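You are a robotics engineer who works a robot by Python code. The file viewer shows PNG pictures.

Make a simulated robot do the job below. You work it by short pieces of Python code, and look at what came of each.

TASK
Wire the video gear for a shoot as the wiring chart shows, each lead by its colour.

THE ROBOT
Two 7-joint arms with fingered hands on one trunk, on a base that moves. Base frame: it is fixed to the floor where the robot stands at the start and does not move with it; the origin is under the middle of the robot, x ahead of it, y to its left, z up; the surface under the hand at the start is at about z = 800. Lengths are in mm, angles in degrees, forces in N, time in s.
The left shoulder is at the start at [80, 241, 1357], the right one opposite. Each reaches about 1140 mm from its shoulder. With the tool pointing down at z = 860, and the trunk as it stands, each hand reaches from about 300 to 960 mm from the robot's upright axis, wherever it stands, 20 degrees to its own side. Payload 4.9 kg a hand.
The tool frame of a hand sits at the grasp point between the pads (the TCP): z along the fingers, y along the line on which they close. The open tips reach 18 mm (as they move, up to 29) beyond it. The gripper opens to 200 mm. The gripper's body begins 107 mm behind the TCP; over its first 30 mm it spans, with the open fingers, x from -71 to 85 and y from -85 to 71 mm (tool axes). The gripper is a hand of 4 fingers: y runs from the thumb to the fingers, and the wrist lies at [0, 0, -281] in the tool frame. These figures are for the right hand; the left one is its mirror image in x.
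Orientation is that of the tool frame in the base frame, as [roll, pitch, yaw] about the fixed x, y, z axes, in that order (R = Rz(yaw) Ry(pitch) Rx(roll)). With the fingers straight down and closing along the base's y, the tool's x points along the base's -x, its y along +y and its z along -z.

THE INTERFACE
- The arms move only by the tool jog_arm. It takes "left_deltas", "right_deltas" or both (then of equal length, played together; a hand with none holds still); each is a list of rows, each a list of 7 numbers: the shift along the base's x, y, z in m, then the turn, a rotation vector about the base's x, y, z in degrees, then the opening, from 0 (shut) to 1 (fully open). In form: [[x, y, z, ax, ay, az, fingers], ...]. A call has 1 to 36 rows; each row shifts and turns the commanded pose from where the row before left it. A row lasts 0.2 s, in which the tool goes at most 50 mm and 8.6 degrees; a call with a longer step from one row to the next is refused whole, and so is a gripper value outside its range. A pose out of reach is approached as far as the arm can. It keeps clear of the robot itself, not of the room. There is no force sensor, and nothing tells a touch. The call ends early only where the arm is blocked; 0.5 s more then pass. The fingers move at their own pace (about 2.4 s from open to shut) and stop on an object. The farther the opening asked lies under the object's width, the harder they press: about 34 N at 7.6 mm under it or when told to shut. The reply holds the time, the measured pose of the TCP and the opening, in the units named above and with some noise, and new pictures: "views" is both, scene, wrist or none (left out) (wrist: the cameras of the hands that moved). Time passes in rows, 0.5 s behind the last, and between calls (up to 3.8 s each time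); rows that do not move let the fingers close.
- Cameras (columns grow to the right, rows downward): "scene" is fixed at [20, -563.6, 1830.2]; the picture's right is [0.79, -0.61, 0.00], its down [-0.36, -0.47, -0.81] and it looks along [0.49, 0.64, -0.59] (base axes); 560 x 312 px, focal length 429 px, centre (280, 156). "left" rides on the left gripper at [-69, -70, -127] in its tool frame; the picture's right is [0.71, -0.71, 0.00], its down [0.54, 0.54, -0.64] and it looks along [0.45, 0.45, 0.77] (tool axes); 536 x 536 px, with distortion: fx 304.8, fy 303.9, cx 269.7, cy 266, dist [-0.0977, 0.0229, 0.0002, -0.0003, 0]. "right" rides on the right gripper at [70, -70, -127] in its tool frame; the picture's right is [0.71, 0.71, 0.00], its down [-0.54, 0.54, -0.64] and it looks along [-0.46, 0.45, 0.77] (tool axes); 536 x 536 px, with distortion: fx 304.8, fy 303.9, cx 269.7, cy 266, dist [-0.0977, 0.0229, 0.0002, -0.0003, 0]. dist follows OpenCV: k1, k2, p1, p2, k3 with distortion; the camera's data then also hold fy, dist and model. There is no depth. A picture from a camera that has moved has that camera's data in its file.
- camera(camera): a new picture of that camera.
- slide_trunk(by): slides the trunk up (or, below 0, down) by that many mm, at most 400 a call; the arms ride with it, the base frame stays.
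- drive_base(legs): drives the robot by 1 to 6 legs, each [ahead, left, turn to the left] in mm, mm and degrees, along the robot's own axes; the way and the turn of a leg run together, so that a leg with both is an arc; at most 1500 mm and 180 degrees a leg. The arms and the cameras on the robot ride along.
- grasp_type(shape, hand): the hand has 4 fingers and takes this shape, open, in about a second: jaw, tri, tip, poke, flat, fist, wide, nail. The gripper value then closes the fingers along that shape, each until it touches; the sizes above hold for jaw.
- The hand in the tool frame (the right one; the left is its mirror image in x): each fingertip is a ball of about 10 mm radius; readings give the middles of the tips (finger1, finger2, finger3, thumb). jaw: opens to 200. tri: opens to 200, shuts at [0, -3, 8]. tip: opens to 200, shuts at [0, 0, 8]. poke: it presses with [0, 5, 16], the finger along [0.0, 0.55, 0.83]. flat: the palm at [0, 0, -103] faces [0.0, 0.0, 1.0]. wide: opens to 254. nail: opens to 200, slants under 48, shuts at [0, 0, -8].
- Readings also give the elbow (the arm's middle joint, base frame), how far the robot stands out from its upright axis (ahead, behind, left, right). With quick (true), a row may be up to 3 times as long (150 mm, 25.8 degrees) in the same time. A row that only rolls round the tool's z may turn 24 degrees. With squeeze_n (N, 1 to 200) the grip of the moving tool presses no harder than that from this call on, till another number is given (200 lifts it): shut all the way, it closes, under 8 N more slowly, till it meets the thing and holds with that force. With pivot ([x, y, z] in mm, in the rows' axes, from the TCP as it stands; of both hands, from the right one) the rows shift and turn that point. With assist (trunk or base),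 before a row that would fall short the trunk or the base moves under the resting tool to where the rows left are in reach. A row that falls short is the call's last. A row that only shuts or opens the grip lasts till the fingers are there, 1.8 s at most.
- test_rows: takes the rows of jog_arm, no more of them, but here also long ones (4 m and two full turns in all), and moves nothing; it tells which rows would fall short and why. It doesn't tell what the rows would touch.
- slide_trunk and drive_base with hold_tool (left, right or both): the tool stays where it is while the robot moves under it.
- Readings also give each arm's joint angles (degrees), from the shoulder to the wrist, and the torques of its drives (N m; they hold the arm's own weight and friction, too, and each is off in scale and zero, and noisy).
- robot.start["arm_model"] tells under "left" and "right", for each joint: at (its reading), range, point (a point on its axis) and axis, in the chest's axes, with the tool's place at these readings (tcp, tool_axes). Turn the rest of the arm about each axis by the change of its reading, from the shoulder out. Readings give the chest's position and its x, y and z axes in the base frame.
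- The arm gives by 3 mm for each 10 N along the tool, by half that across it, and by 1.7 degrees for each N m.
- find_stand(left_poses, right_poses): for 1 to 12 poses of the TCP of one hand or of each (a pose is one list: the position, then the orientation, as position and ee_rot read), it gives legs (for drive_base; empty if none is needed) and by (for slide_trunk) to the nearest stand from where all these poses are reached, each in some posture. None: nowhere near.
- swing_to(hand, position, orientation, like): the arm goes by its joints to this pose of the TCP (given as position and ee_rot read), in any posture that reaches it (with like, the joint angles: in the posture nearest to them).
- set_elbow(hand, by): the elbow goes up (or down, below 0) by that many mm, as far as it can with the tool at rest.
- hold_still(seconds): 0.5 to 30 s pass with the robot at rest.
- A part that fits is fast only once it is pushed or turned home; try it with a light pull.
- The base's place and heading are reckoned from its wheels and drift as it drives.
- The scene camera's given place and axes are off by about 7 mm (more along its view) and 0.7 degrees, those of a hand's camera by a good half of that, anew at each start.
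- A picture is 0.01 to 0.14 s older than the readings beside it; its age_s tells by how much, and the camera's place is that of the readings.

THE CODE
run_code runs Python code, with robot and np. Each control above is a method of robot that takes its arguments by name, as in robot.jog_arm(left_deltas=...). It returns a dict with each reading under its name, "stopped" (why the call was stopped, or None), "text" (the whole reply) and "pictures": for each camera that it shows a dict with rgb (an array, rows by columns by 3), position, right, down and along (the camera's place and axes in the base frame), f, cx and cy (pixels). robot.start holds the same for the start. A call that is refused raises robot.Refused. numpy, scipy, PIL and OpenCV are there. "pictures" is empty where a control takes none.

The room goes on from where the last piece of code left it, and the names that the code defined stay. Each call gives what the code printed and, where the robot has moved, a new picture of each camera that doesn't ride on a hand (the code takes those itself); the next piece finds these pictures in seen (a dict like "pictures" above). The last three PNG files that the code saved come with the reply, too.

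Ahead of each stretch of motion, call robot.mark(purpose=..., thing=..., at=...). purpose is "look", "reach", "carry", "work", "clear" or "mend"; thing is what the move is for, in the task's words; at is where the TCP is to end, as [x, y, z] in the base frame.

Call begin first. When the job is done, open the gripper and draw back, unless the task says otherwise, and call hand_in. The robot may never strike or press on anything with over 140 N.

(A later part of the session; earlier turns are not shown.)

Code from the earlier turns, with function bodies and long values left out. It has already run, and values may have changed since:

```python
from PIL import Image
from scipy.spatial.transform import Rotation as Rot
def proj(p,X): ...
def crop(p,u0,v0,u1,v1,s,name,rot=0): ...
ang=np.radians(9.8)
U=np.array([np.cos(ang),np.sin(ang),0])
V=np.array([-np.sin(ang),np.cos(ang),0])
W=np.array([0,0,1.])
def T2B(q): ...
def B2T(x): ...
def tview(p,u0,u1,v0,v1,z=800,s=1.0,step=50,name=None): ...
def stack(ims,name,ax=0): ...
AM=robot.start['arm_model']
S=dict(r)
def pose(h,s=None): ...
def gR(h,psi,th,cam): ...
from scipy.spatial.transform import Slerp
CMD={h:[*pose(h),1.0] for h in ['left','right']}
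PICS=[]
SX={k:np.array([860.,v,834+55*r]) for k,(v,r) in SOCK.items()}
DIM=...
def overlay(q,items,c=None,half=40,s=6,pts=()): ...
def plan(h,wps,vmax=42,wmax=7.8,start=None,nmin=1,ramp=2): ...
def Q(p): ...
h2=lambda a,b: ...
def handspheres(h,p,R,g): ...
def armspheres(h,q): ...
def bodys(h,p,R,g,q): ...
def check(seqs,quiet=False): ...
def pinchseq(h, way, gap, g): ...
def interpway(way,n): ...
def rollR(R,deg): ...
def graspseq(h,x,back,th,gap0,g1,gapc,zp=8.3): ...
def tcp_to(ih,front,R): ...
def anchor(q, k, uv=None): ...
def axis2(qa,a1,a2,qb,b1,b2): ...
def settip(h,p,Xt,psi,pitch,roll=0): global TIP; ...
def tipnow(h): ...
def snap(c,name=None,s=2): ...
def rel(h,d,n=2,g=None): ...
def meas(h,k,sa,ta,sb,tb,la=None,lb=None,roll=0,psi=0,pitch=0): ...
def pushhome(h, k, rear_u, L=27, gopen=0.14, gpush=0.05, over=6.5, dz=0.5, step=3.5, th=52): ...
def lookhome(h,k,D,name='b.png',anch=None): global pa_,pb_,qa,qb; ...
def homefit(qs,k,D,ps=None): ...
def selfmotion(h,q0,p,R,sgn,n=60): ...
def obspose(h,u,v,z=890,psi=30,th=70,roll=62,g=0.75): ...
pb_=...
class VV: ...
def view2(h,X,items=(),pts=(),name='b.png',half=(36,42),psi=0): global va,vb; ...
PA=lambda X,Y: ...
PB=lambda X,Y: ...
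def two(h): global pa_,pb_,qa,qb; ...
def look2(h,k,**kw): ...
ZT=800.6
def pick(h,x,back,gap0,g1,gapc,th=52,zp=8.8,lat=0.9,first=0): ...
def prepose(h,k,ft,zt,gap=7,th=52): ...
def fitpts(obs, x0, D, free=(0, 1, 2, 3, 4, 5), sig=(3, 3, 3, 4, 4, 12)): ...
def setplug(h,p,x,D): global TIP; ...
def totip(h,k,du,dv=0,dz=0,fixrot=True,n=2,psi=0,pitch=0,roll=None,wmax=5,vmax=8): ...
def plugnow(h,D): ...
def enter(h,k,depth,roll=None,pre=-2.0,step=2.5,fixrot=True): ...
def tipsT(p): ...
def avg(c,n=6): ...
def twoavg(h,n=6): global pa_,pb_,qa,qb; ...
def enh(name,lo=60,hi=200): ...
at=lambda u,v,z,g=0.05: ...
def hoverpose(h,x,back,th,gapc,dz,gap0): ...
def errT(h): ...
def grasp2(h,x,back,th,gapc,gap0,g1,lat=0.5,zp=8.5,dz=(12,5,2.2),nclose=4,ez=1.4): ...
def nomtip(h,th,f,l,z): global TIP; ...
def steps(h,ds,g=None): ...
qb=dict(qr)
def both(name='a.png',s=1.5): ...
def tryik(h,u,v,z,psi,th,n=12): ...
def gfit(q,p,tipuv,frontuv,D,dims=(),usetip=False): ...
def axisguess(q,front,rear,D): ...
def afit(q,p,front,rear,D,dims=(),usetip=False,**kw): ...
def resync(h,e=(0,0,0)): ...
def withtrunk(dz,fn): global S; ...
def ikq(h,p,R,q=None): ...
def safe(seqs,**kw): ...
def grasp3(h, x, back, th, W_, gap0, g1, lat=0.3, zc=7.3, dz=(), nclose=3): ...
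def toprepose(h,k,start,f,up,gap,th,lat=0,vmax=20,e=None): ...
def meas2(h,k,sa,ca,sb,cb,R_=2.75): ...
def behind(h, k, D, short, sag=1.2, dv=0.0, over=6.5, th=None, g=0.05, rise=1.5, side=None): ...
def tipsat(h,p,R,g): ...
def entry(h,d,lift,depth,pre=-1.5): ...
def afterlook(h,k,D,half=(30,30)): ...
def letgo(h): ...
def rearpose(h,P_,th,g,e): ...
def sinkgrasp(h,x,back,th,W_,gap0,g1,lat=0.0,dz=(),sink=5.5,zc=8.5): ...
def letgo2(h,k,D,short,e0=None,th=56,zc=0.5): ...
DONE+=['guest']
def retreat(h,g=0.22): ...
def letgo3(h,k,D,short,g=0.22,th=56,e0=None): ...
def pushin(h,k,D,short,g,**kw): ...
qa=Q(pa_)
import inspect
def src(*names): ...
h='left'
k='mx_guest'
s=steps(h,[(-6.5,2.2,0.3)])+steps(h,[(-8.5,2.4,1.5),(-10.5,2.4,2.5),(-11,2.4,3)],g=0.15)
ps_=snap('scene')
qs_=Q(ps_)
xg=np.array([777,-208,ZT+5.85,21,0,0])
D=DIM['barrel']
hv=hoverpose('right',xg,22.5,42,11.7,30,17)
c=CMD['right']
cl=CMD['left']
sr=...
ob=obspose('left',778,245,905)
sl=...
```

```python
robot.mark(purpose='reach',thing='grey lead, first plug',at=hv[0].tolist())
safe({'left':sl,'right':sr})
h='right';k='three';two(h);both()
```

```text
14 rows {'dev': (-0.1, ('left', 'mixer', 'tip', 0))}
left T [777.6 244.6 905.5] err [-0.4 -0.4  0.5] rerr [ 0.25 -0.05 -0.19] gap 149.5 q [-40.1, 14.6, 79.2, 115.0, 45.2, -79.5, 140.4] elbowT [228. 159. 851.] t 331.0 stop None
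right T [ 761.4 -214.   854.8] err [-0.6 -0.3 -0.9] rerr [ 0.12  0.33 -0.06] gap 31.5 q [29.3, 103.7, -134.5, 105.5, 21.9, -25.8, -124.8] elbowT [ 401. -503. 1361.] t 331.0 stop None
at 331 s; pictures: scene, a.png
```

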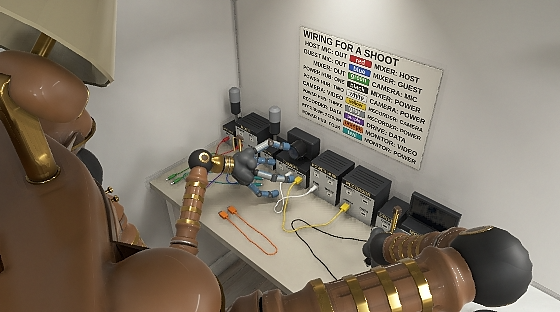

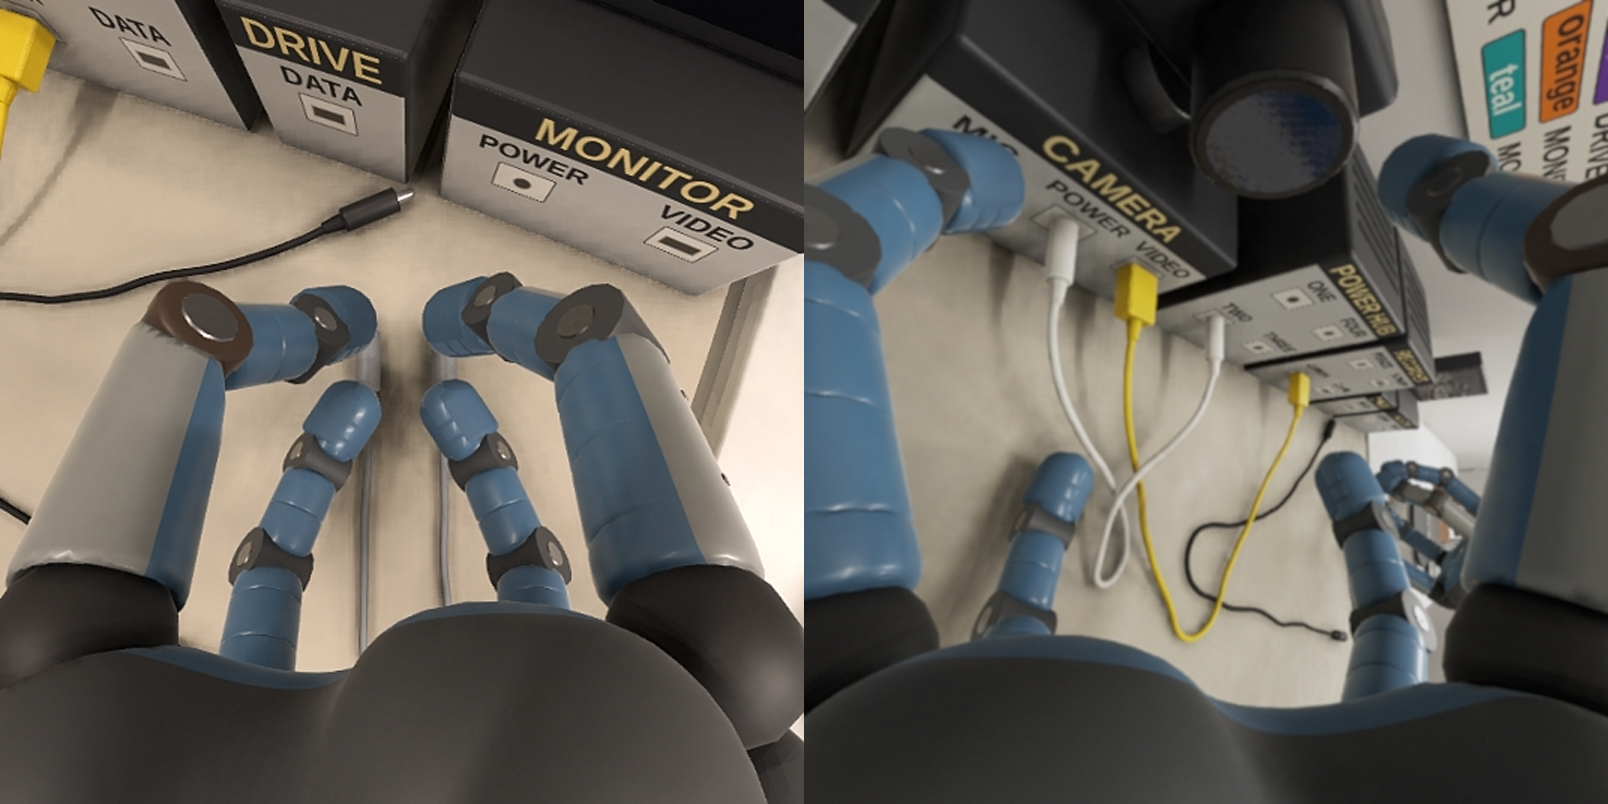

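```python
qa2=anchor(qa,'m_power',None)
a=tview(qa2,660,860,-290,-130,z=ZT+5.85,s=5,step=10,name='a.png')
# earlier pictures that show the grey plugs
c_=[]
for i,p in enumerate(PICS):
    if 'dist' not in p: continue
    X=T2B([780,-205,806]); uv=proj(p,X)
    if 10<uv[0]<526 and 10<uv[1]<526: c_.append((round(np.linalg.norm(X-p['position'])),i,uv.round().tolist()))
print(sorted(c_)[:20],len(PICS))
```

```text
anchor m_power [-0.76  0.17] 0.94
[(188, 58, [367.0, 259.0]), (190, 44, [371.0, 267.0]), (190, 46, [371.0, 268.0]), (191, 48, [369.0, 271.0]), (191, 56, [367.0, 261.0]), (192, 38, [382.0, 283.0]), (193, 42, [366.0, 270.0]), (194, 36, [381.0, 283.0]), (195, 30, [386.0, 273.0]), (195, 32, [386.0, 273.0]), (197, 24, [385.0, 274.0]), (197, 28, [387.0, 276.0]), (198, 22, [385.0, 272.0]), (200, 50, [361.0, 269.0]), (211, 289, [269.0, 228.0]), (216, 52, [357.0, 268.0]), (216, 54, [357.0, 268.0]), (219, 40, [369.0, 278.0]), (221, 19, [370.0, 271.0]), (223, 26, [373.0, 276.0])] 291
at 331 s; pictures: a.png
```

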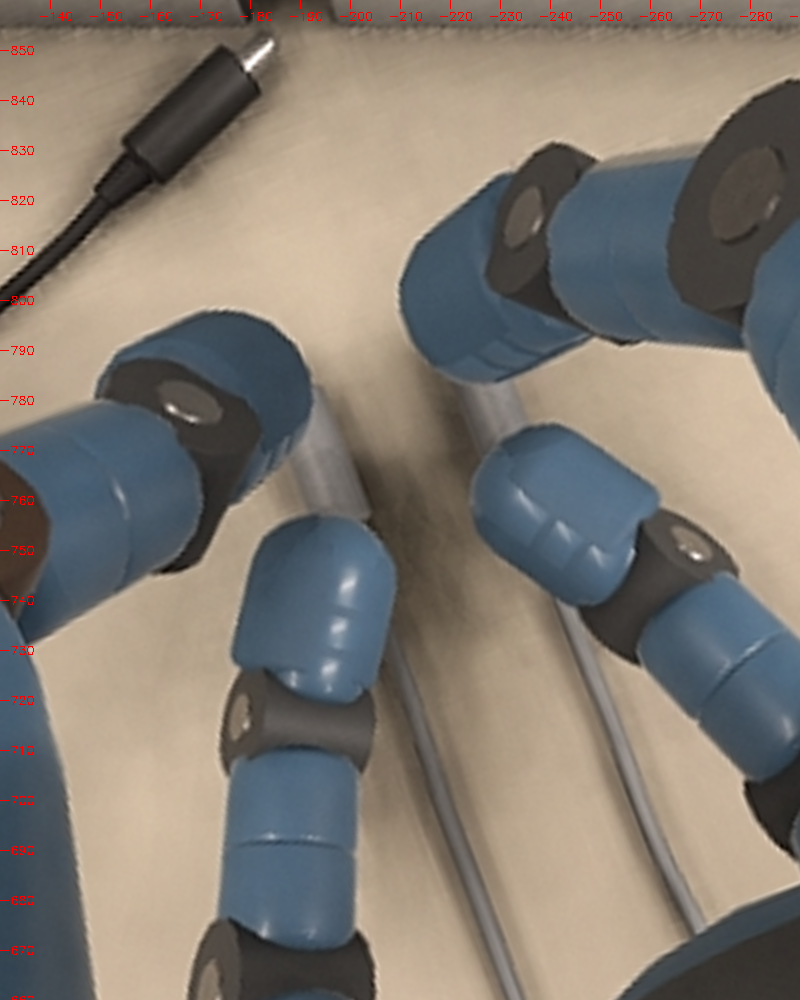

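```python
xg=np.array([780.6,-188.0,ZT+5.85,21.5,0,0]); D=DIM['barrel']
ims=[overlay(qa2,[(xg,D)],c=proj(qa2,T2B([770,-195,806])),half=45,s=6)]
for i in (58,44):
    q=Q(PICS[i]); ims.append(overlay(q,[(xg,D)],c=proj(q,T2B([770,-200,806])),half=45,s=6))
stack(ims,'a.png',1)
```

```text
at 331 s; pictures: a.png
```

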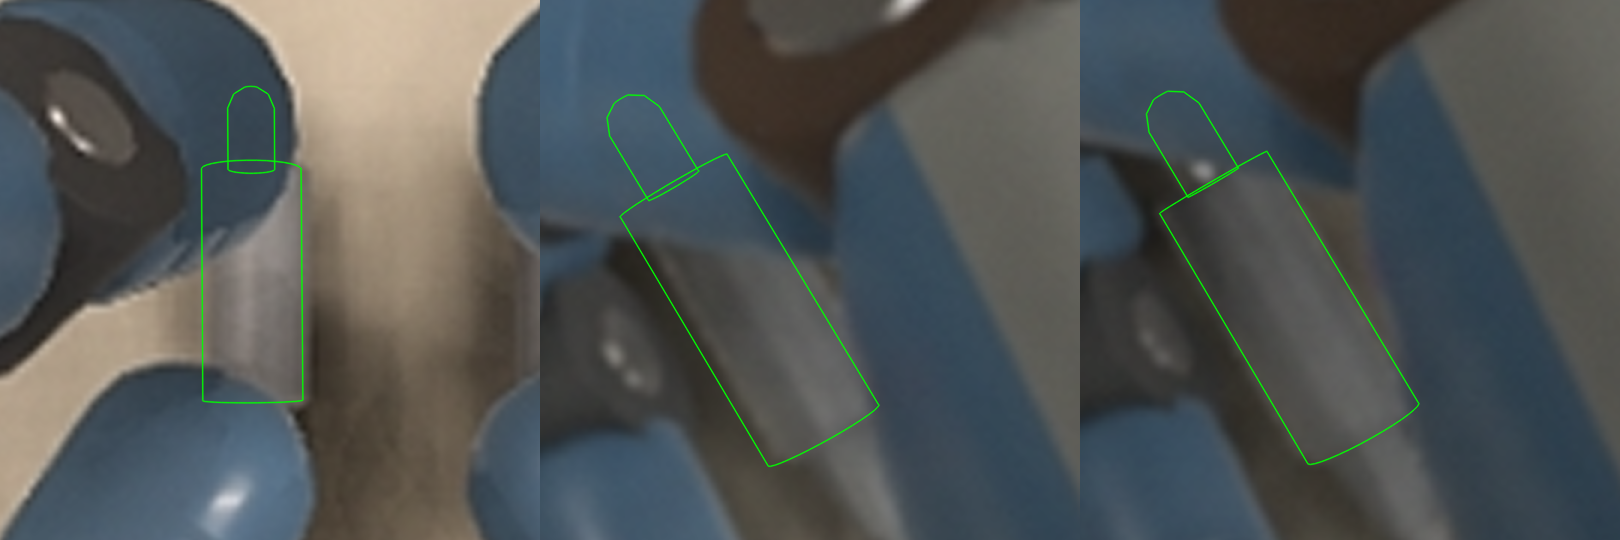

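```python
xg=np.array([780.7,-188.8,ZT+5.85,21.3,0,0])
s=grasp3(h,xg,22.5,42,11.7,17,0.04,dz=(20,10,3.5),nclose=4)
c=CMD[h]; s=[((c[0]+s[0][0])/2+W*3,s[0][1],s[0][2])]+s
robot.mark(purpose='reach',thing='grey lead, first plug',at=s[-1][0].tolist())
safe({h:s},squeeze_n=20)
print(S['right_fingertips']); pa_=snap(h); qa=Q(pa_); print(tipsT(pa_).round(1)); 
Image.fromarray(overlay(qa,[(xg,D)],half=60,s=6)).save('a.png')
```

```text
8 rows {'table': (-0.1, ('right', 'tip', 3))}
right T [ 766.9 -194.4  825.9] err [ 0.7 -0.3  0.6] rerr [ 0.12  0.33 -0.36] gap 18.7 q [27.0, 99.9, -134.9, 102.6, 20.5, -27.2, -124.3] elbowT [ 413. -494. 1330.] t 332.7 stop None
[[9.4, -0.2, 1.7], [3.0, 13.1, 5.6], [-12.3, -3.9, 4.1], [0.6, -10.8, 4.0]]
[[ 775.  -198.2  829.1]
 [ 769.5 -205.5  816.9]
 [ 761.2 -184.3  818.9]
 [ 772.4 -184.5  828.3]]
at 333 s; pictures: scene, a.png
```

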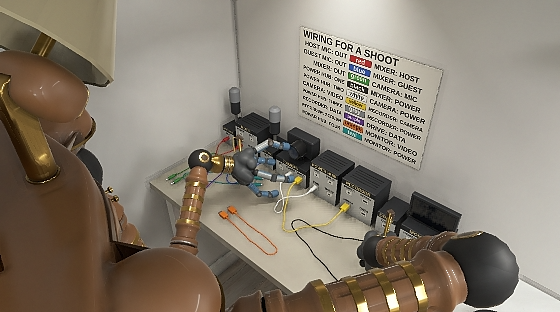

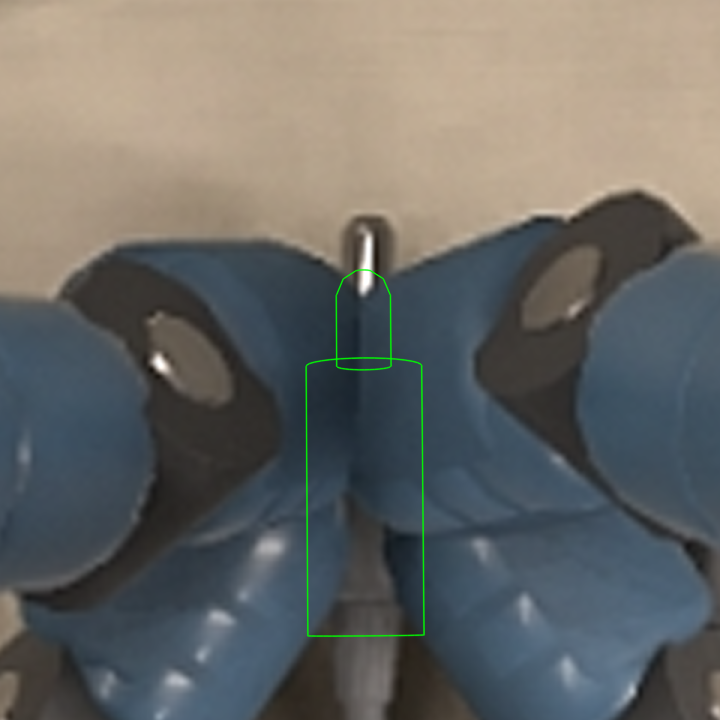

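```python
def carry(h,k,f,up,gap,th,via,lat=0,vmax=40,e=None,lift=(0,0,14),psi=0,n0=1):
    e=errT(h) if e is None else e
    s=rel(h,lift,n=n0); R=gR(h,psi,th,'top'); R0=CMD[h][1]
    p=T2B(SX[k]+[-gap-f,-lat,-up]-e)
    wp=[(T2B(P_),Slerp([0,1],Rot.from_matrix([R0,R]))(a).as_matrix(),None) for P_,a in via]
    s+=plan(h,wp+[(p-U*12+W*3,R,None)],start=s[-1],vmax=vmax,ramp=2)
    return s+[(p-U*4+W*0.5,R,s[-1][2]),(p,R,s[-1][2])]
s=carry(h,k,29.5,-10,6,42,[([755,-160,868],0.25),([755,-20,882],0.8),([780,62,868],1)],e=np.array([-0.5,0,0.]))
robot.mark(purpose='carry',thing='grey lead to the power hub THREE socket',at=s[-1][0].tolist())
safe({h:s})
afterlook(h,k,D,half=(30,30)); both()
```

```text
12 rows {}
right T [820.9  79.4 851.5] err [ 0.4 -0.2  1.3] rerr [ 0.09 -0.06  0.04] gap 18.7 q [-5.5, 91.5, -122.6, 80.4, 47.1, -56.2, -122.8] elbowT [ 487. -248. 1276.] t 336.6 stop None
[[9.4, -0.2, 1.7], [3.0, 13.1, 5.6], [-12.9, -3.7, 5.2], [0.6, -10.8, 4.0]]
[[827.1, 72.9, 854.8], [819.4, 68.1, 842.5], [819.5, 91.2, 843.3], [829.6, 86.6, 853.9]]
at 337 s; pictures: scene, b.png, a.png
```

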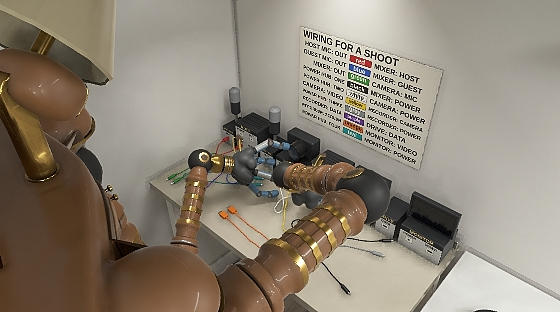

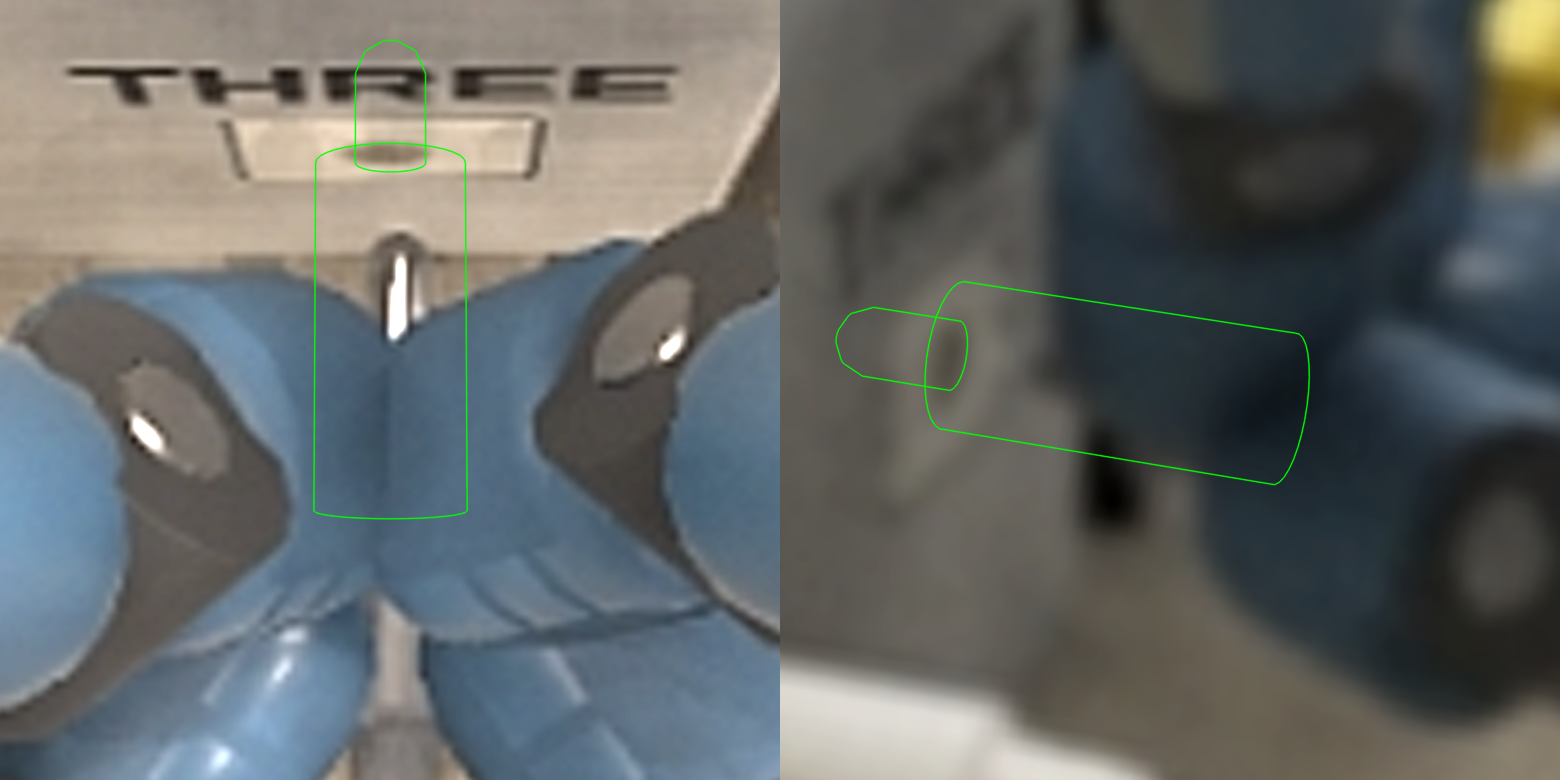

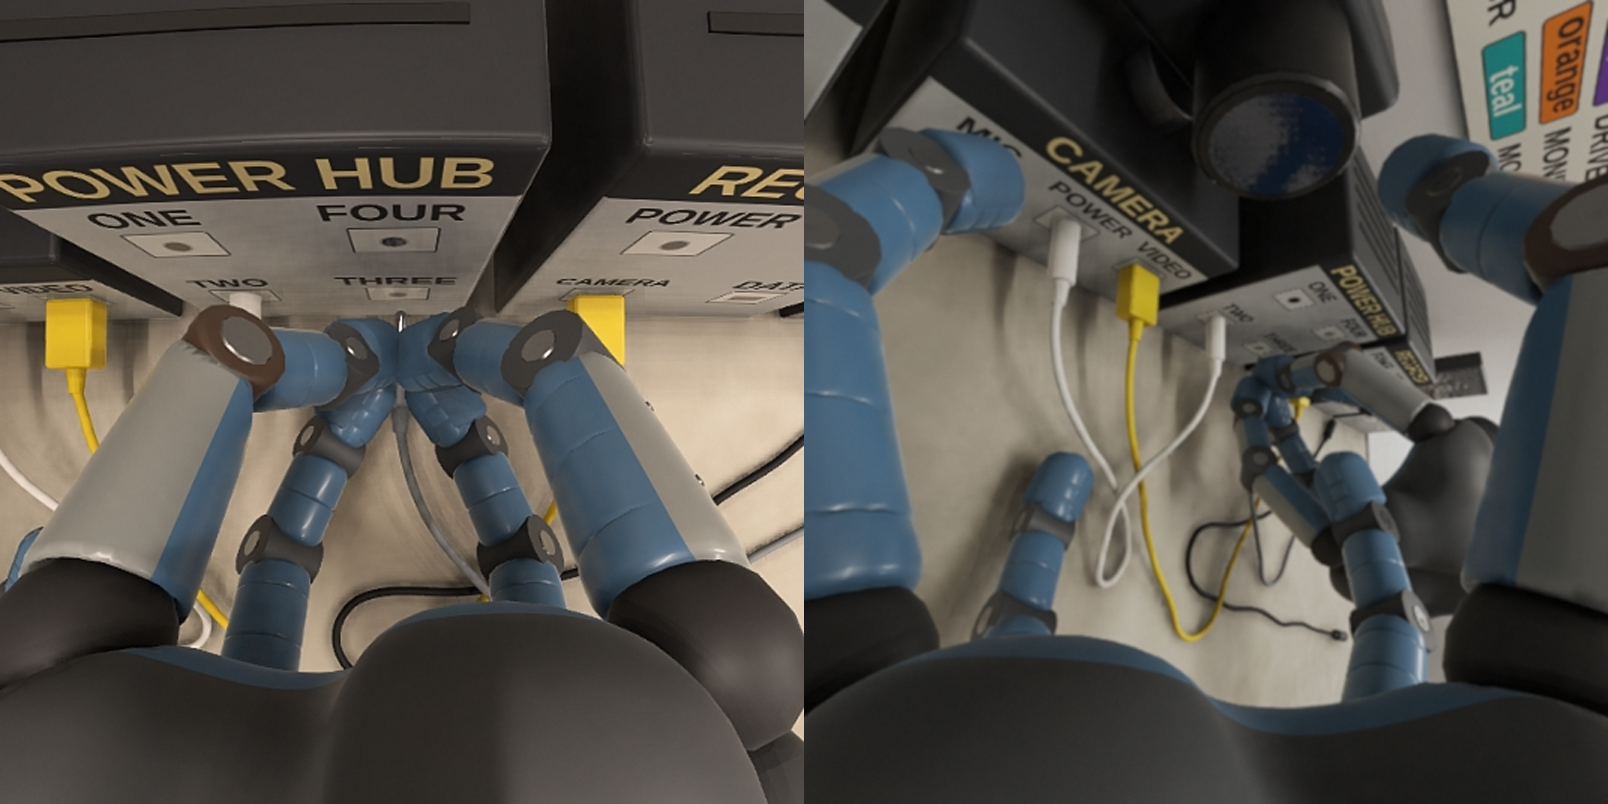

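```python
def stretch(im,lo=None,hi=None):
    g=im.astype(float); lo=np.percentile(g,2) if lo is None else lo; hi=np.percentile(g,85) if hi is None else hi
    return np.clip((g-lo)/(hi-lo)*255,0,255).astype(np.uint8)
pb2=snap('left'); pb3=snap('left')
qb=dict(qb); qb['rgb']=((qb['rgb'].astype(float)+pb2['rgb']+pb3['rgb'])/3).round().astype(np.uint8)
view2(h,T2B(SX[k]+[-10,0,0]),half=(22,24))
stack([va.img(),stretch(vb.img(gain=False),25,125)],'b.png',1)
```

```text
at 339 s; pictures: b.png
```

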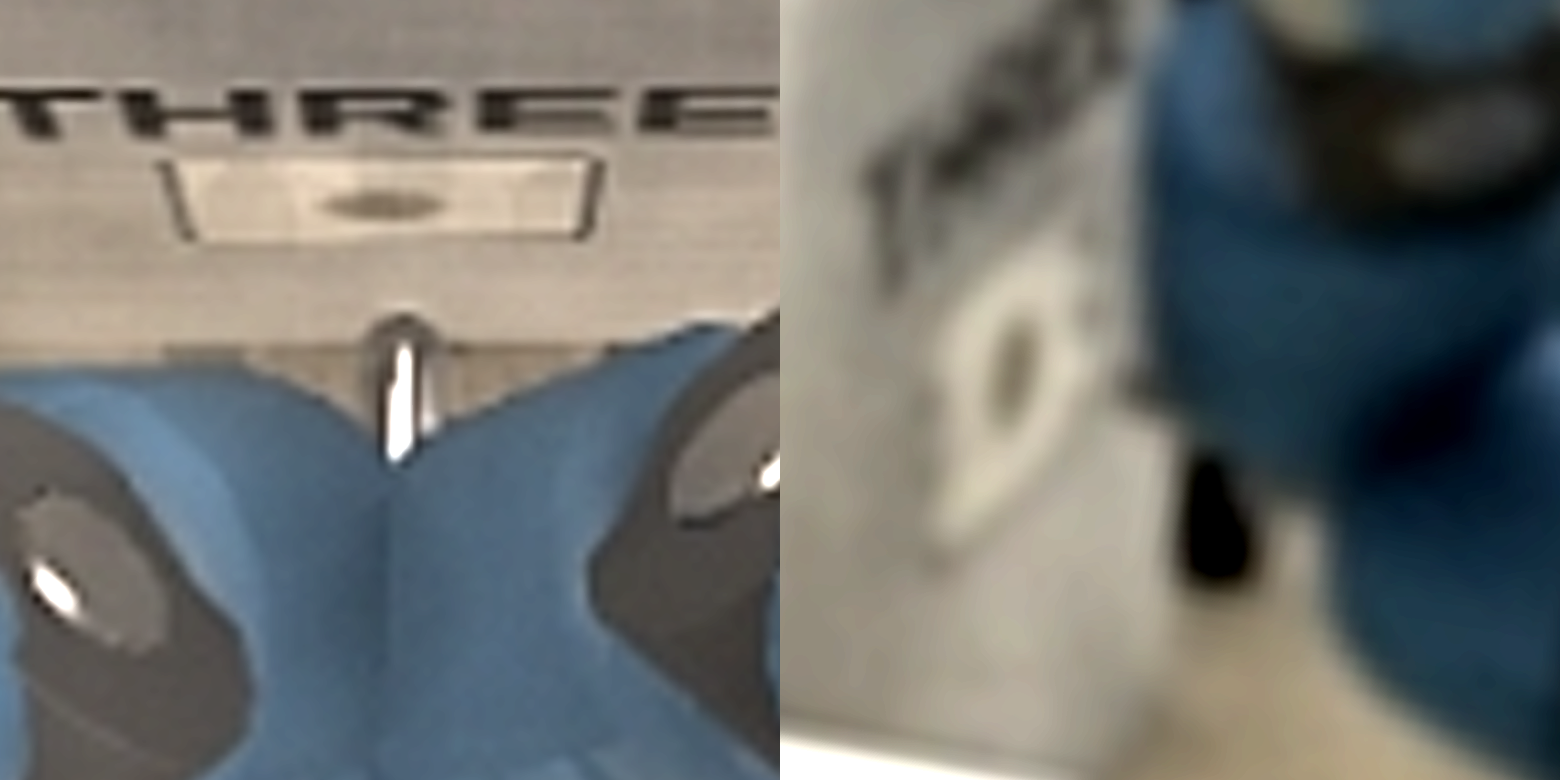

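```python
d=meas2(h,k,(386,204),(403,356),(1015,372),(1155,387))
```

```text
anchor three [0.39 1.41] 1.0
anchor three [0.48 0.2 ] 1.0
tip-socket [-6.18 -0.97  0.12] [array([0. , 0.1]), array([ 0., -0.])] tip-tcp [ 28.5  -0.7 -11.1]
at 339 s; pictures: none, as the robot has not moved
```

```python
s=entry(h,d,4,11)
robot.mark(purpose='work',thing='grey lead into the power hub THREE socket',at=s[-1][0].tolist())
safe({h:s})
afterlook(h,k,D,half=(30,30))
stack([va.img([(np.r_[SX[k],0,0,0],D)]),stretch(vb.img([(np.r_[SX[k],0,0,0],D)],gain=False),15,125)],'b.png',1)
```

```text
7 rows {'dev': (-5.4, ('right', 'hub', 'tip', 6))}
right T [833.3  78.6 854.9] err [-4.4 -0.   0.8] rerr [0.17 0.33 0.2 ] gap 18.5 q [-6.0, 91.2, -122.2, 77.4, 48.9, -54.8, -125.6] elbowT [ 487. -246. 1274.] t 340.8 stop None
[[9.4, -0.2, 1.7], [3.0, 13.1, 5.6], [-13.1, -2.7, 5.2], [0.6, -10.8, 4.0]]
[[839.6, 72.1, 858.1], [831.8, 67.2, 845.9], [831.3, 89.8, 846.2], [842.0, 85.8, 857.3]]
at 341 s; pictures: scene, b.png
```

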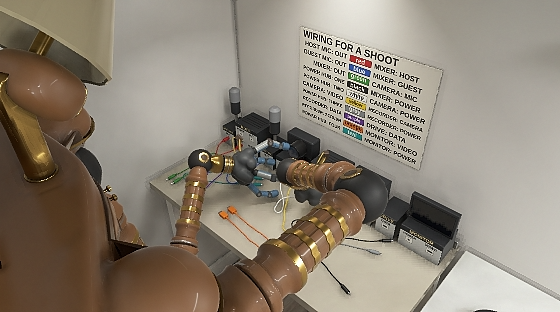

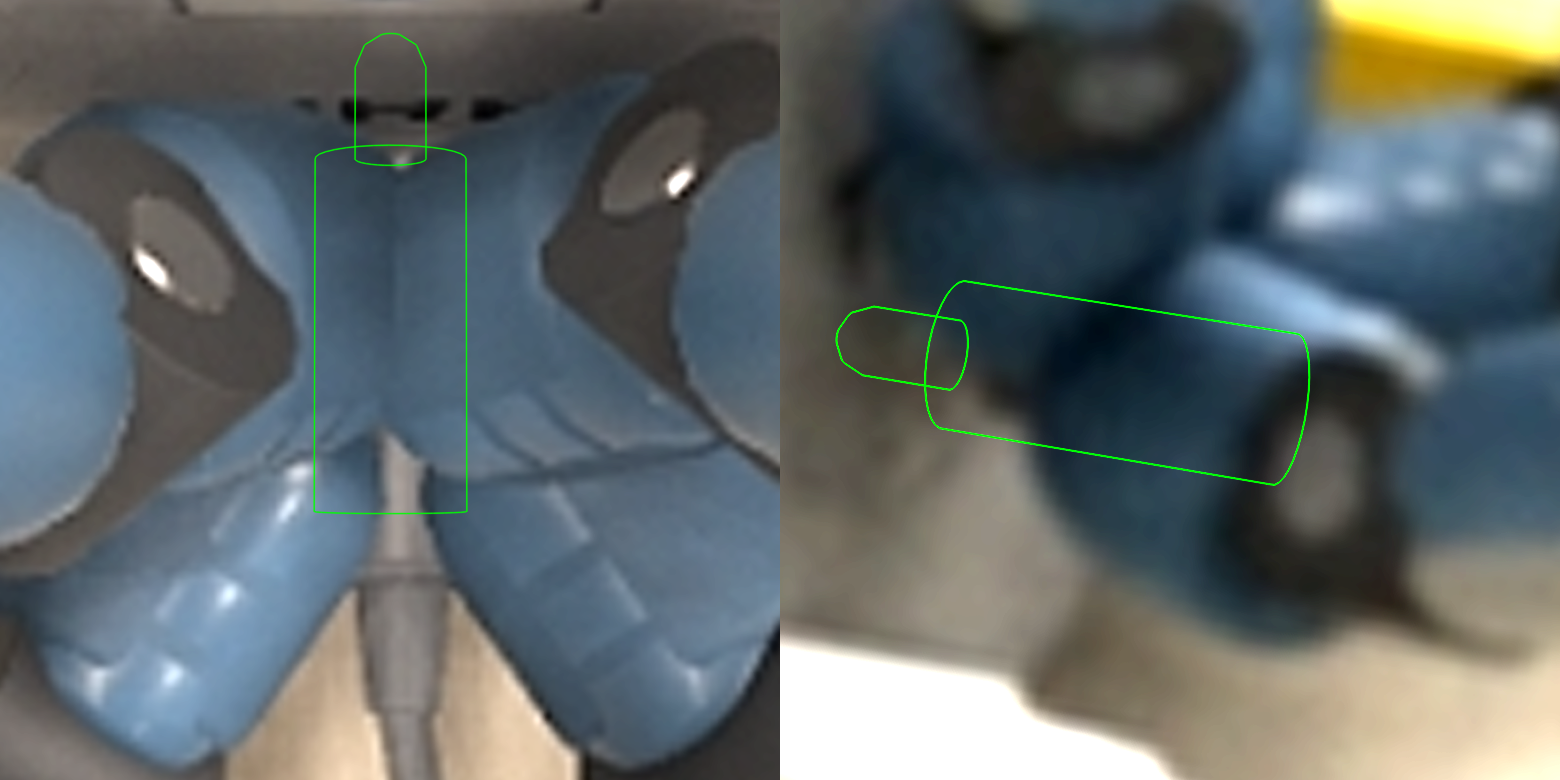

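```python
safe({h:steps(h,[(1.8,-0.2,1.3)])})
safe({h:letgo2(h,k,D,4.0)},squeeze_n=2)
def look(h,k,D,half=(30,30),lo=15,hi=None,X=None,items=None):
    print(S[h+'_fingertips']); two(h); print(tipsT(pa_).round(1).tolist())
    it=[(np.r_[SX[k],0,0,0],D)] if items is None else items
    view2(h,T2B(SX[k]+[-18,0,0]) if X is None else X,items=it,half=half)
    g=vb.img(gain=False); hi=np.percentile(g,80)*1.15 if hi is None else hi
    stack([va.img(it),stretch(vb.img(it,gain=False),lo,hi)],'b.png',1)
look(h,k,D)
```

```text
1 rows {'dev': (-7.2, ('right', 'hub', 'tip', 0))}
right T [834.7  80.2 854.9] err [-4.8  1.7 -0.5] rerr [0.12 0.4  0.15] gap 18.3 q [-6.1, 91.3, -122.1, 77.2, 49.3, -54.7, -126.0] elbowT [ 486. -249. 1273.] t 343.8 stop None
5 rows {'dev': (-2.7, ('right', 'hub', 'tip', 0))}
right T [811.4  78.7 858.3] err [ 0.  -0.6  1.6] rerr [ 0.04 -0.3  -0.01] gap 21.8 q [-6.4, 90.2, -126.8, 86.5, 27.2, -65.0, -106.1] elbowT [ 486. -246. 1261.] t 345.2 stop None
[[20.0, 0.5, 7.9], [-0.6, 20.1, 8.2], [-19.9, -0.2, 7.7], [0.1, -20.9, 8.5]]
[[825.7, 64.2, 865.4], [810.1, 65.0, 841.6], [810.1, 93.0, 842.4], [826.8, 93.4, 865.9]]
at 345 s; pictures: scene, b.png
```

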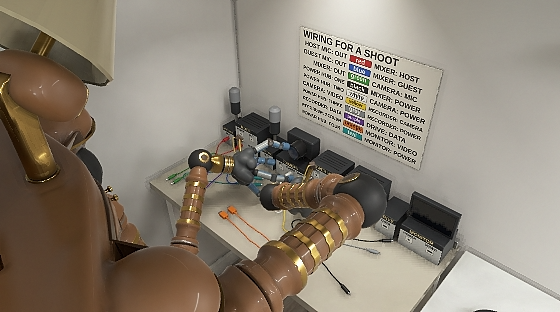

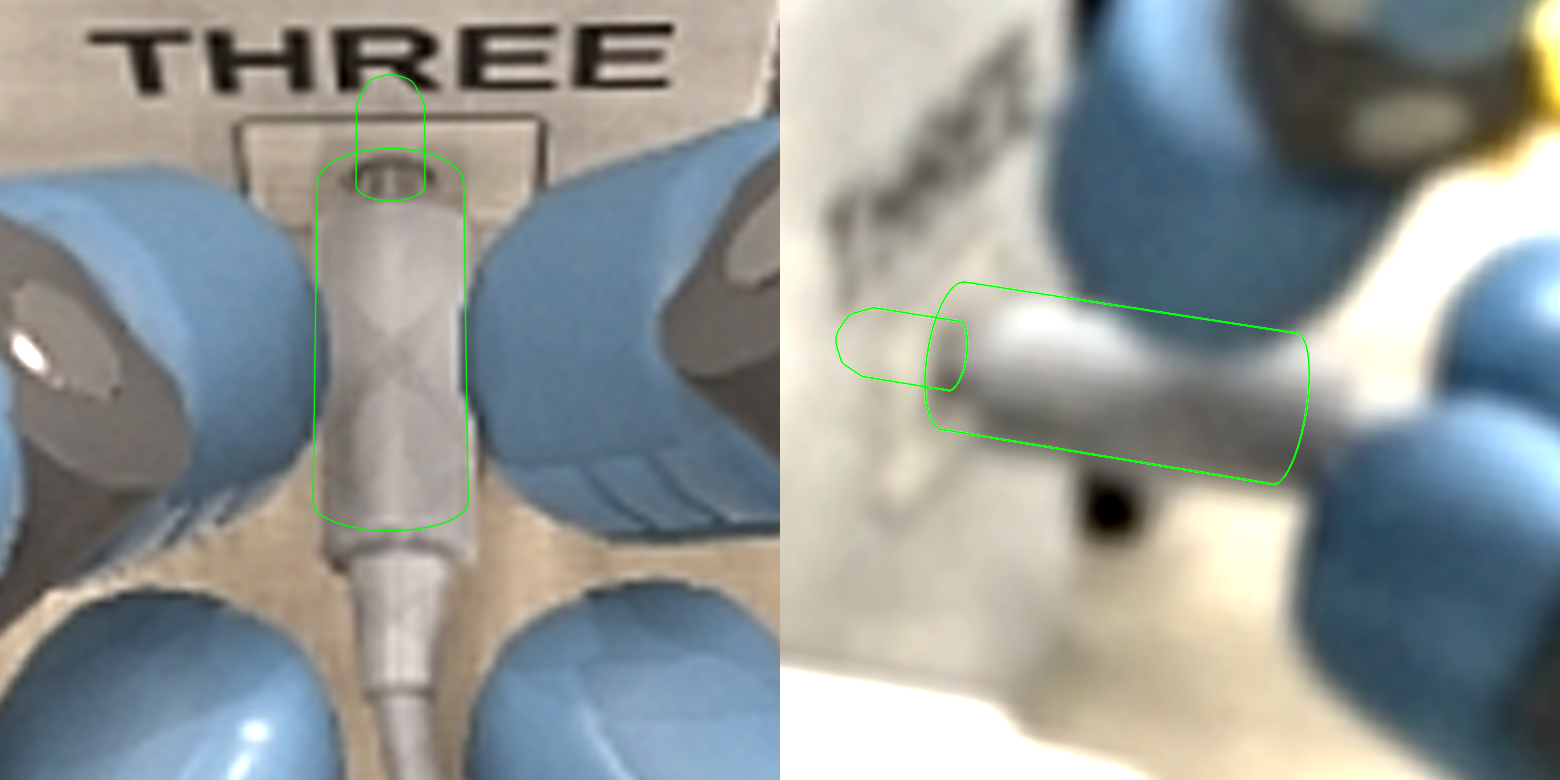

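```python
s=behind(h,k,D,3.5,sag=0.7,dv=-0.3,over=8,rise=1.5,g=0.025)
robot.mark(purpose='work',thing='grey lead into the power hub THREE socket',at=s[-1][0].tolist())
safe({h:s},squeeze_n=200)
look(h,k,D)
```

```text
7 rows {'dev': (6.5, ('right', 'hub', 'tip', 6))}
right T [820.8  78.7 851.6] err [-6.2  0.5  0.3] rerr [-0.02  0.22  0.14] gap 7.4 q [-6.6, 89.4, -126.7, 84.1, 27.6, -63.2, -107.3] elbowT [ 485. -244. 1256.] t 347.2 stop None
[[8.9, -0.3, 5.4], [1.5, 12.7, 8.5], [-13.9, -0.4, 7.8], [0.5, -10.4, 6.5]]
[[828.9, 72.7, 853.9], [823.4, 68.7, 840.3], [821.8, 88.9, 839.3], [830.5, 85.8, 854.3]]
at 347 s; pictures: scene, b.png
```

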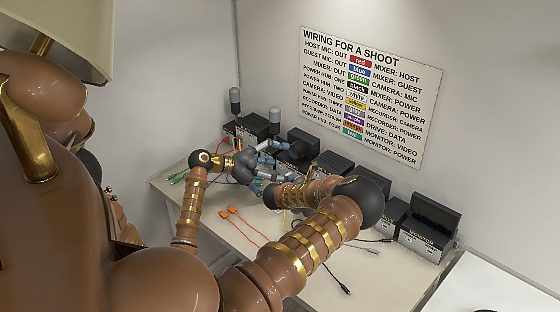

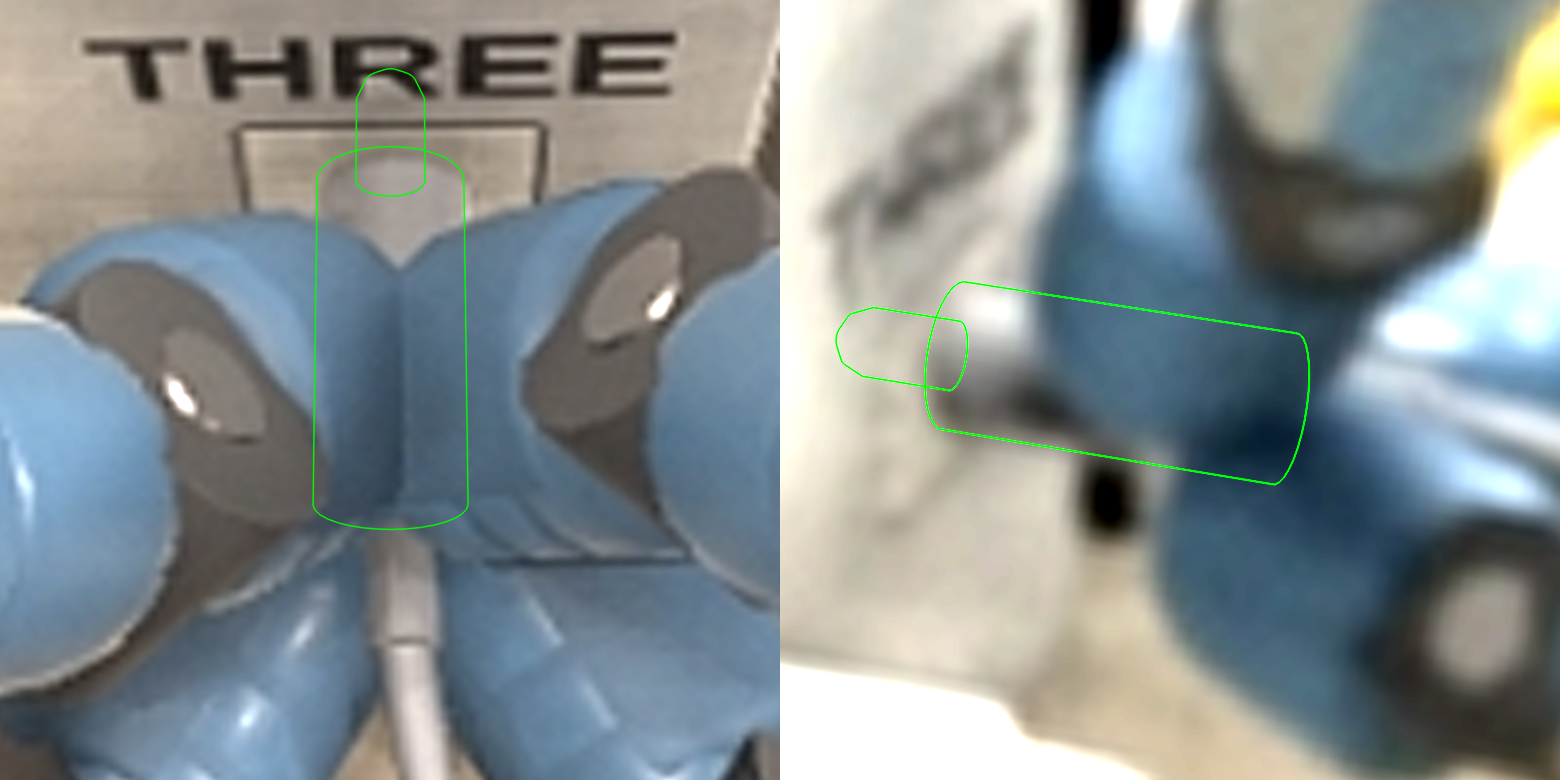

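```python
DONE.append('three')
ps_=snap('scene'); qs_=Q(ps_)
a=tview(qs_,600,880,-330,-50,z=ZT+5.85,s=3.5,step=20,name='a.png')
```

```text
at 347 s; pictures: a.png
```

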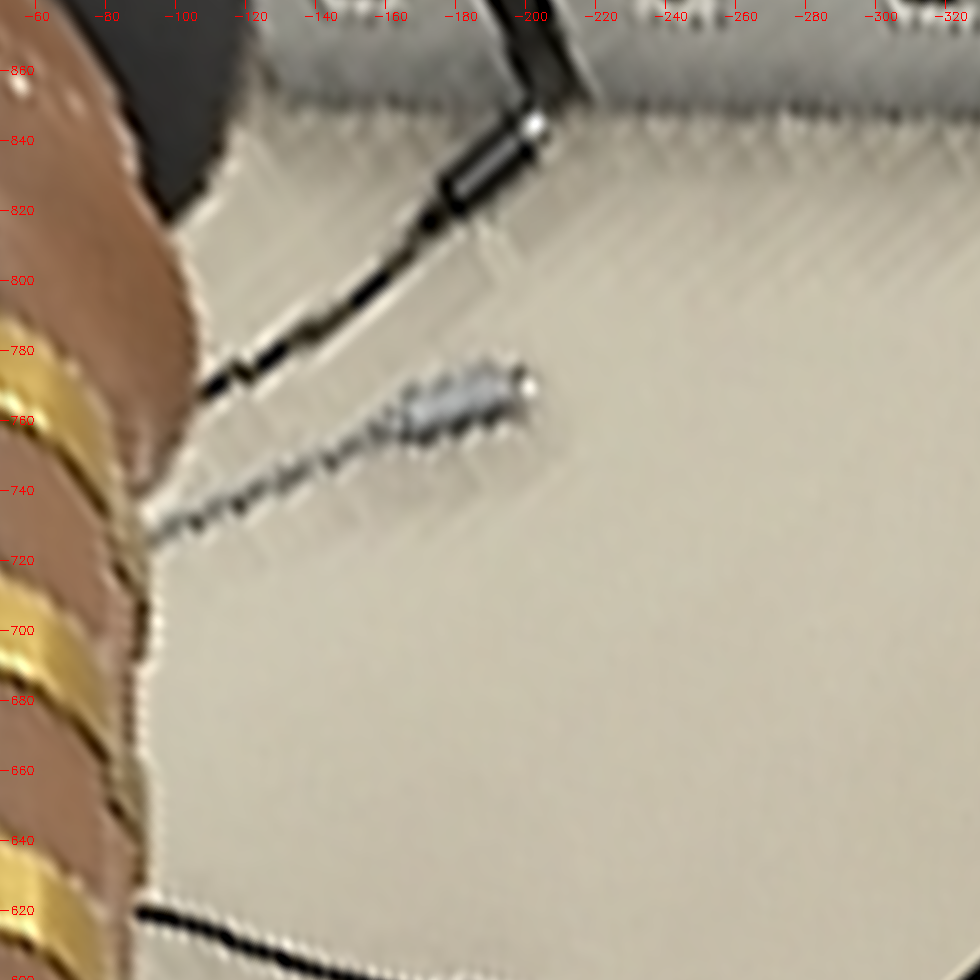

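```python
xg=np.array([773,-173.5,ZT+5.85,-73,0,0])
hv=hoverpose('right',xg,22.5,42,11.7,24,24)
c=CMD['right']
sr=steps(h,[(-6.5,0.5,0)])+steps(h,[(-8,0.5,0.5),(-11,0.5,2),(-20,0.5,14)],g=0.18)
sr+=plan('right',[(T2B([782,55,893]),Slerp([0,1],Rot.from_matrix([c[1],hv[1]]))(0.15).as_matrix(),hv[2]),(T2B([762,-90,892]),Slerp([0,1],Rot.from_matrix([c[1],hv[1]]))(0.8).as_matrix(),hv[2]),(hv[0]+W*18+V*8,hv[1],None),hv],start=sr[-1],vmax=44)
ob=obspose('left',778,170,930)
sl=[tuple(CMD['left'])]*9+plan('left',[(T2B([768,215,928]),None,None),ob],vmax=14)
print(len(sr),len(sl)); check({'left':sl,'right':sr}); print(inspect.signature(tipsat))
print(B2T(pb_['position']))
```

```text
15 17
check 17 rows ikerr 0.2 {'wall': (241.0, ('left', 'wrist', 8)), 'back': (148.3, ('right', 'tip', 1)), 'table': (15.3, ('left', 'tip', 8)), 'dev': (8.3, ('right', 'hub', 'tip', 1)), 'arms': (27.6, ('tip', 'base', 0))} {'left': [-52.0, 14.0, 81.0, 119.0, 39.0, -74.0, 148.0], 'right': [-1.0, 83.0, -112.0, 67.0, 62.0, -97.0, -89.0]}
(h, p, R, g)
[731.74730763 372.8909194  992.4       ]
at 347 s; pictures: none, as the robot has not moved
```

```python
print([j['range'] for j in AM['left']['joints']] if 'joints' in AM['left'] else AM['left'])
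ob=obspose('left',778,170,922); print(np.round(tipsat('left',*ob)))
sl=[tuple(CMD['left'])]*8+plan('left',[(T2B([768,215,924]),None,None),ob],vmax=15)
robot.mark(purpose='clear',thing='grey lead at the power hub THREE socket',at=sr[3][0].tolist())
safe({'right':sr[:4]},squeeze_n=2)
print(S['right_fingertips'])
robot.mark(purpose='reach',thing='grey lead, second plug',at=hv[0].tolist())
safe({'left':sl[4:],'right':sr[4:]})
k='r_power';two(h);both()
```

```text
{'at': [-10.13, 104.59, 70.7, 135.65, -113.73, -92.62, -38.53], 'range': [[-107.0, 107.0], [-66.0, 124.0], [-147.0, 147.0], [2.0, 147.0], [-164.0, 164.0], [-115.0, 115.0], [-172.0, 172.0]], 'point': [[73.1, 240.6, 110.9], [73.6, 240.6, 0.6], [201.3, 217.8, 34.9], [502.5, 203.6, 128.4], [450.3, 329.8, 150.7], [275.5, 549.1, 162.2], [276.1, 549.2, 92.2]], 'axis': [[-0.0047, -0.0002, 1.0], [-0.1758, -0.9844, -0.0011], [-0.9515, 0.1702, -0.2563], [-0.2964, -0.2838, 0.9119], [0.6227, -0.7814, -0.0408], [0.7822, 0.623, 0.0068], [-0.0084, -0.0003, 1.0]], 'slides': [False, False, False, False, False, False, False], 'tcp': [277.8, 549.2, -118.5], 'tool_axes': [[-1.0, 0.0, -0.0084], [0.0, 1.0, 0.0003], [0.0084, 0.0003, -1.0]]}
[[751.  92. 943.]
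 [748. 159. 843.]
 [818. 241. 896.]
 [821. 174. 996.]]
4 rows {}
right T [805.9  77.3 866. ] err [-1.  -1.5  0.7] rerr [-0.13 -0.21 -0.03] gap 36.9 q [-5.7, 90.9, -126.1, 88.1, 27.6, -65.9, -106.5] elbowT [ 486. -251. 1264.] t 348.5 stop None
[[27.7, 0.5, 7.6], [0.1, 28.4, 8.6], [-27.6, -0.2, 8.4], [0.4, -28.3, 7.7]]
11 rows {}
left T [776.5 168.8 922.6] err [-1.5 -1.2  0.6] rerr [ 0.05  0.25 -0.04] gap 149.5 q [-55.6, 11.3, 82.9, 119.4, 40.1, -72.2, 149.6] elbowT [195. 157. 850.] t 351.1 stop None
right T [ 766.8 -158.6  848.7] err [-1.5 -0.5 -1. ] rerr [-0.22  0.14 -0.11] gap 42.2 q [-0.5, 83.4, -112.1, 68.0, 62.3, -97.6, -87.9] elbowT [ 479. -284. 1221.] t 351.1 stop None
at 351 s; pictures: scene, a.png
```

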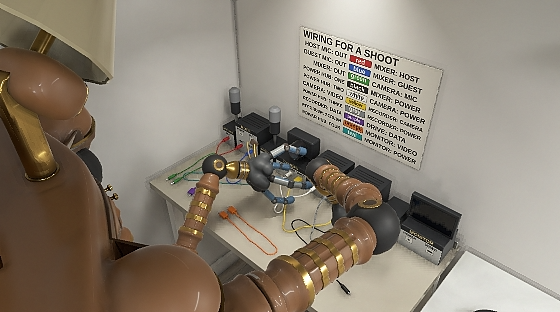

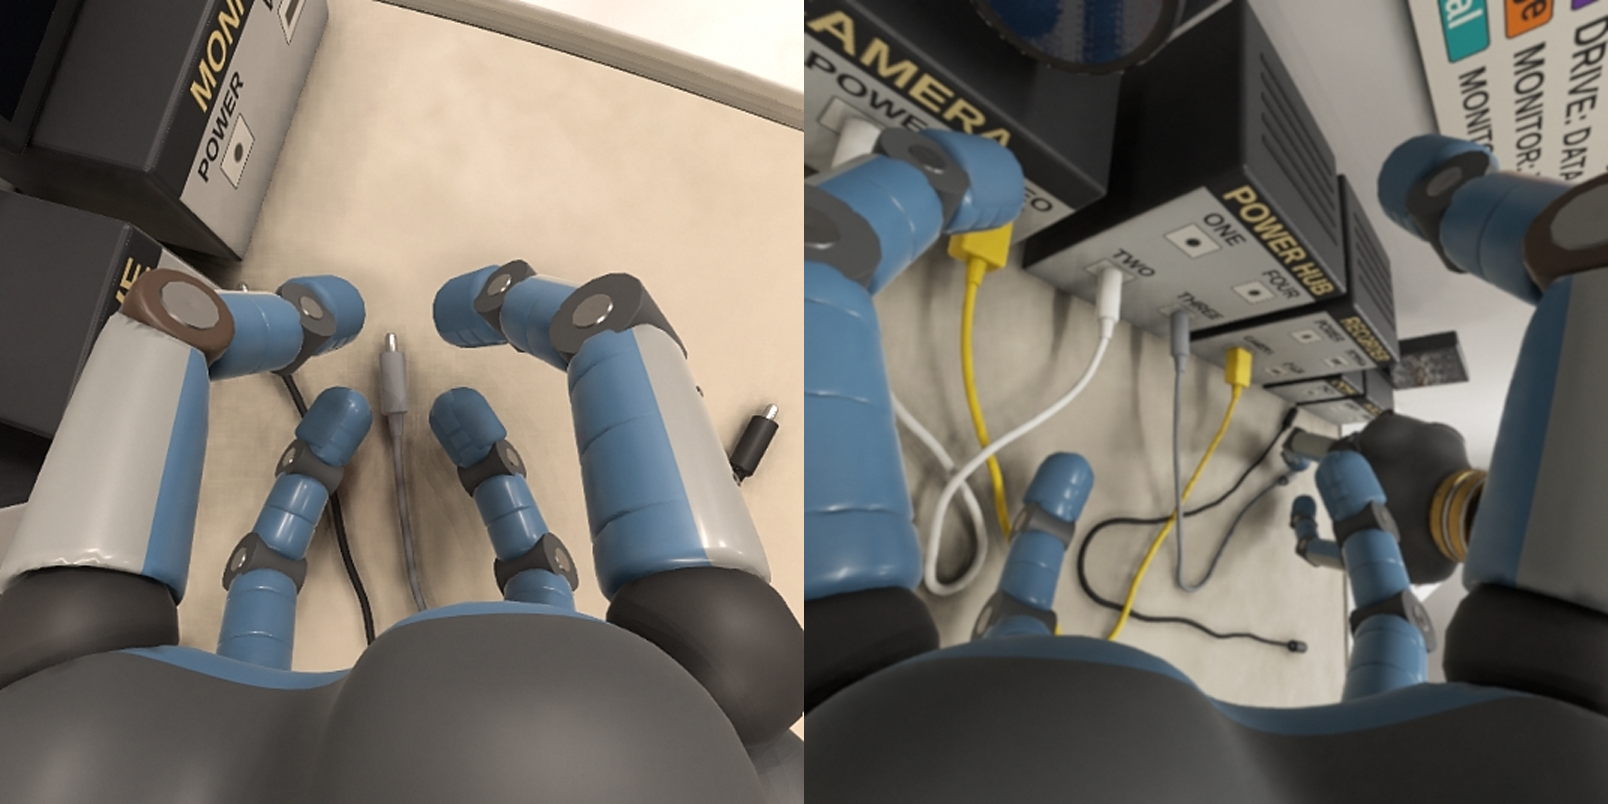

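```python
xg,_=afit(qa,pa_,np.array([392,353])/1.5,np.array([395,413])/1.5,D,usetip=True)
Image.fromarray(overlay(qa,[(xg,D)],half=45,s=7)).save('a.png')
```

```text
[ 775.1 -172.2  806.4  -71.     0.     0. ] {} 0.5
at 351 s; pictures: a.png
```

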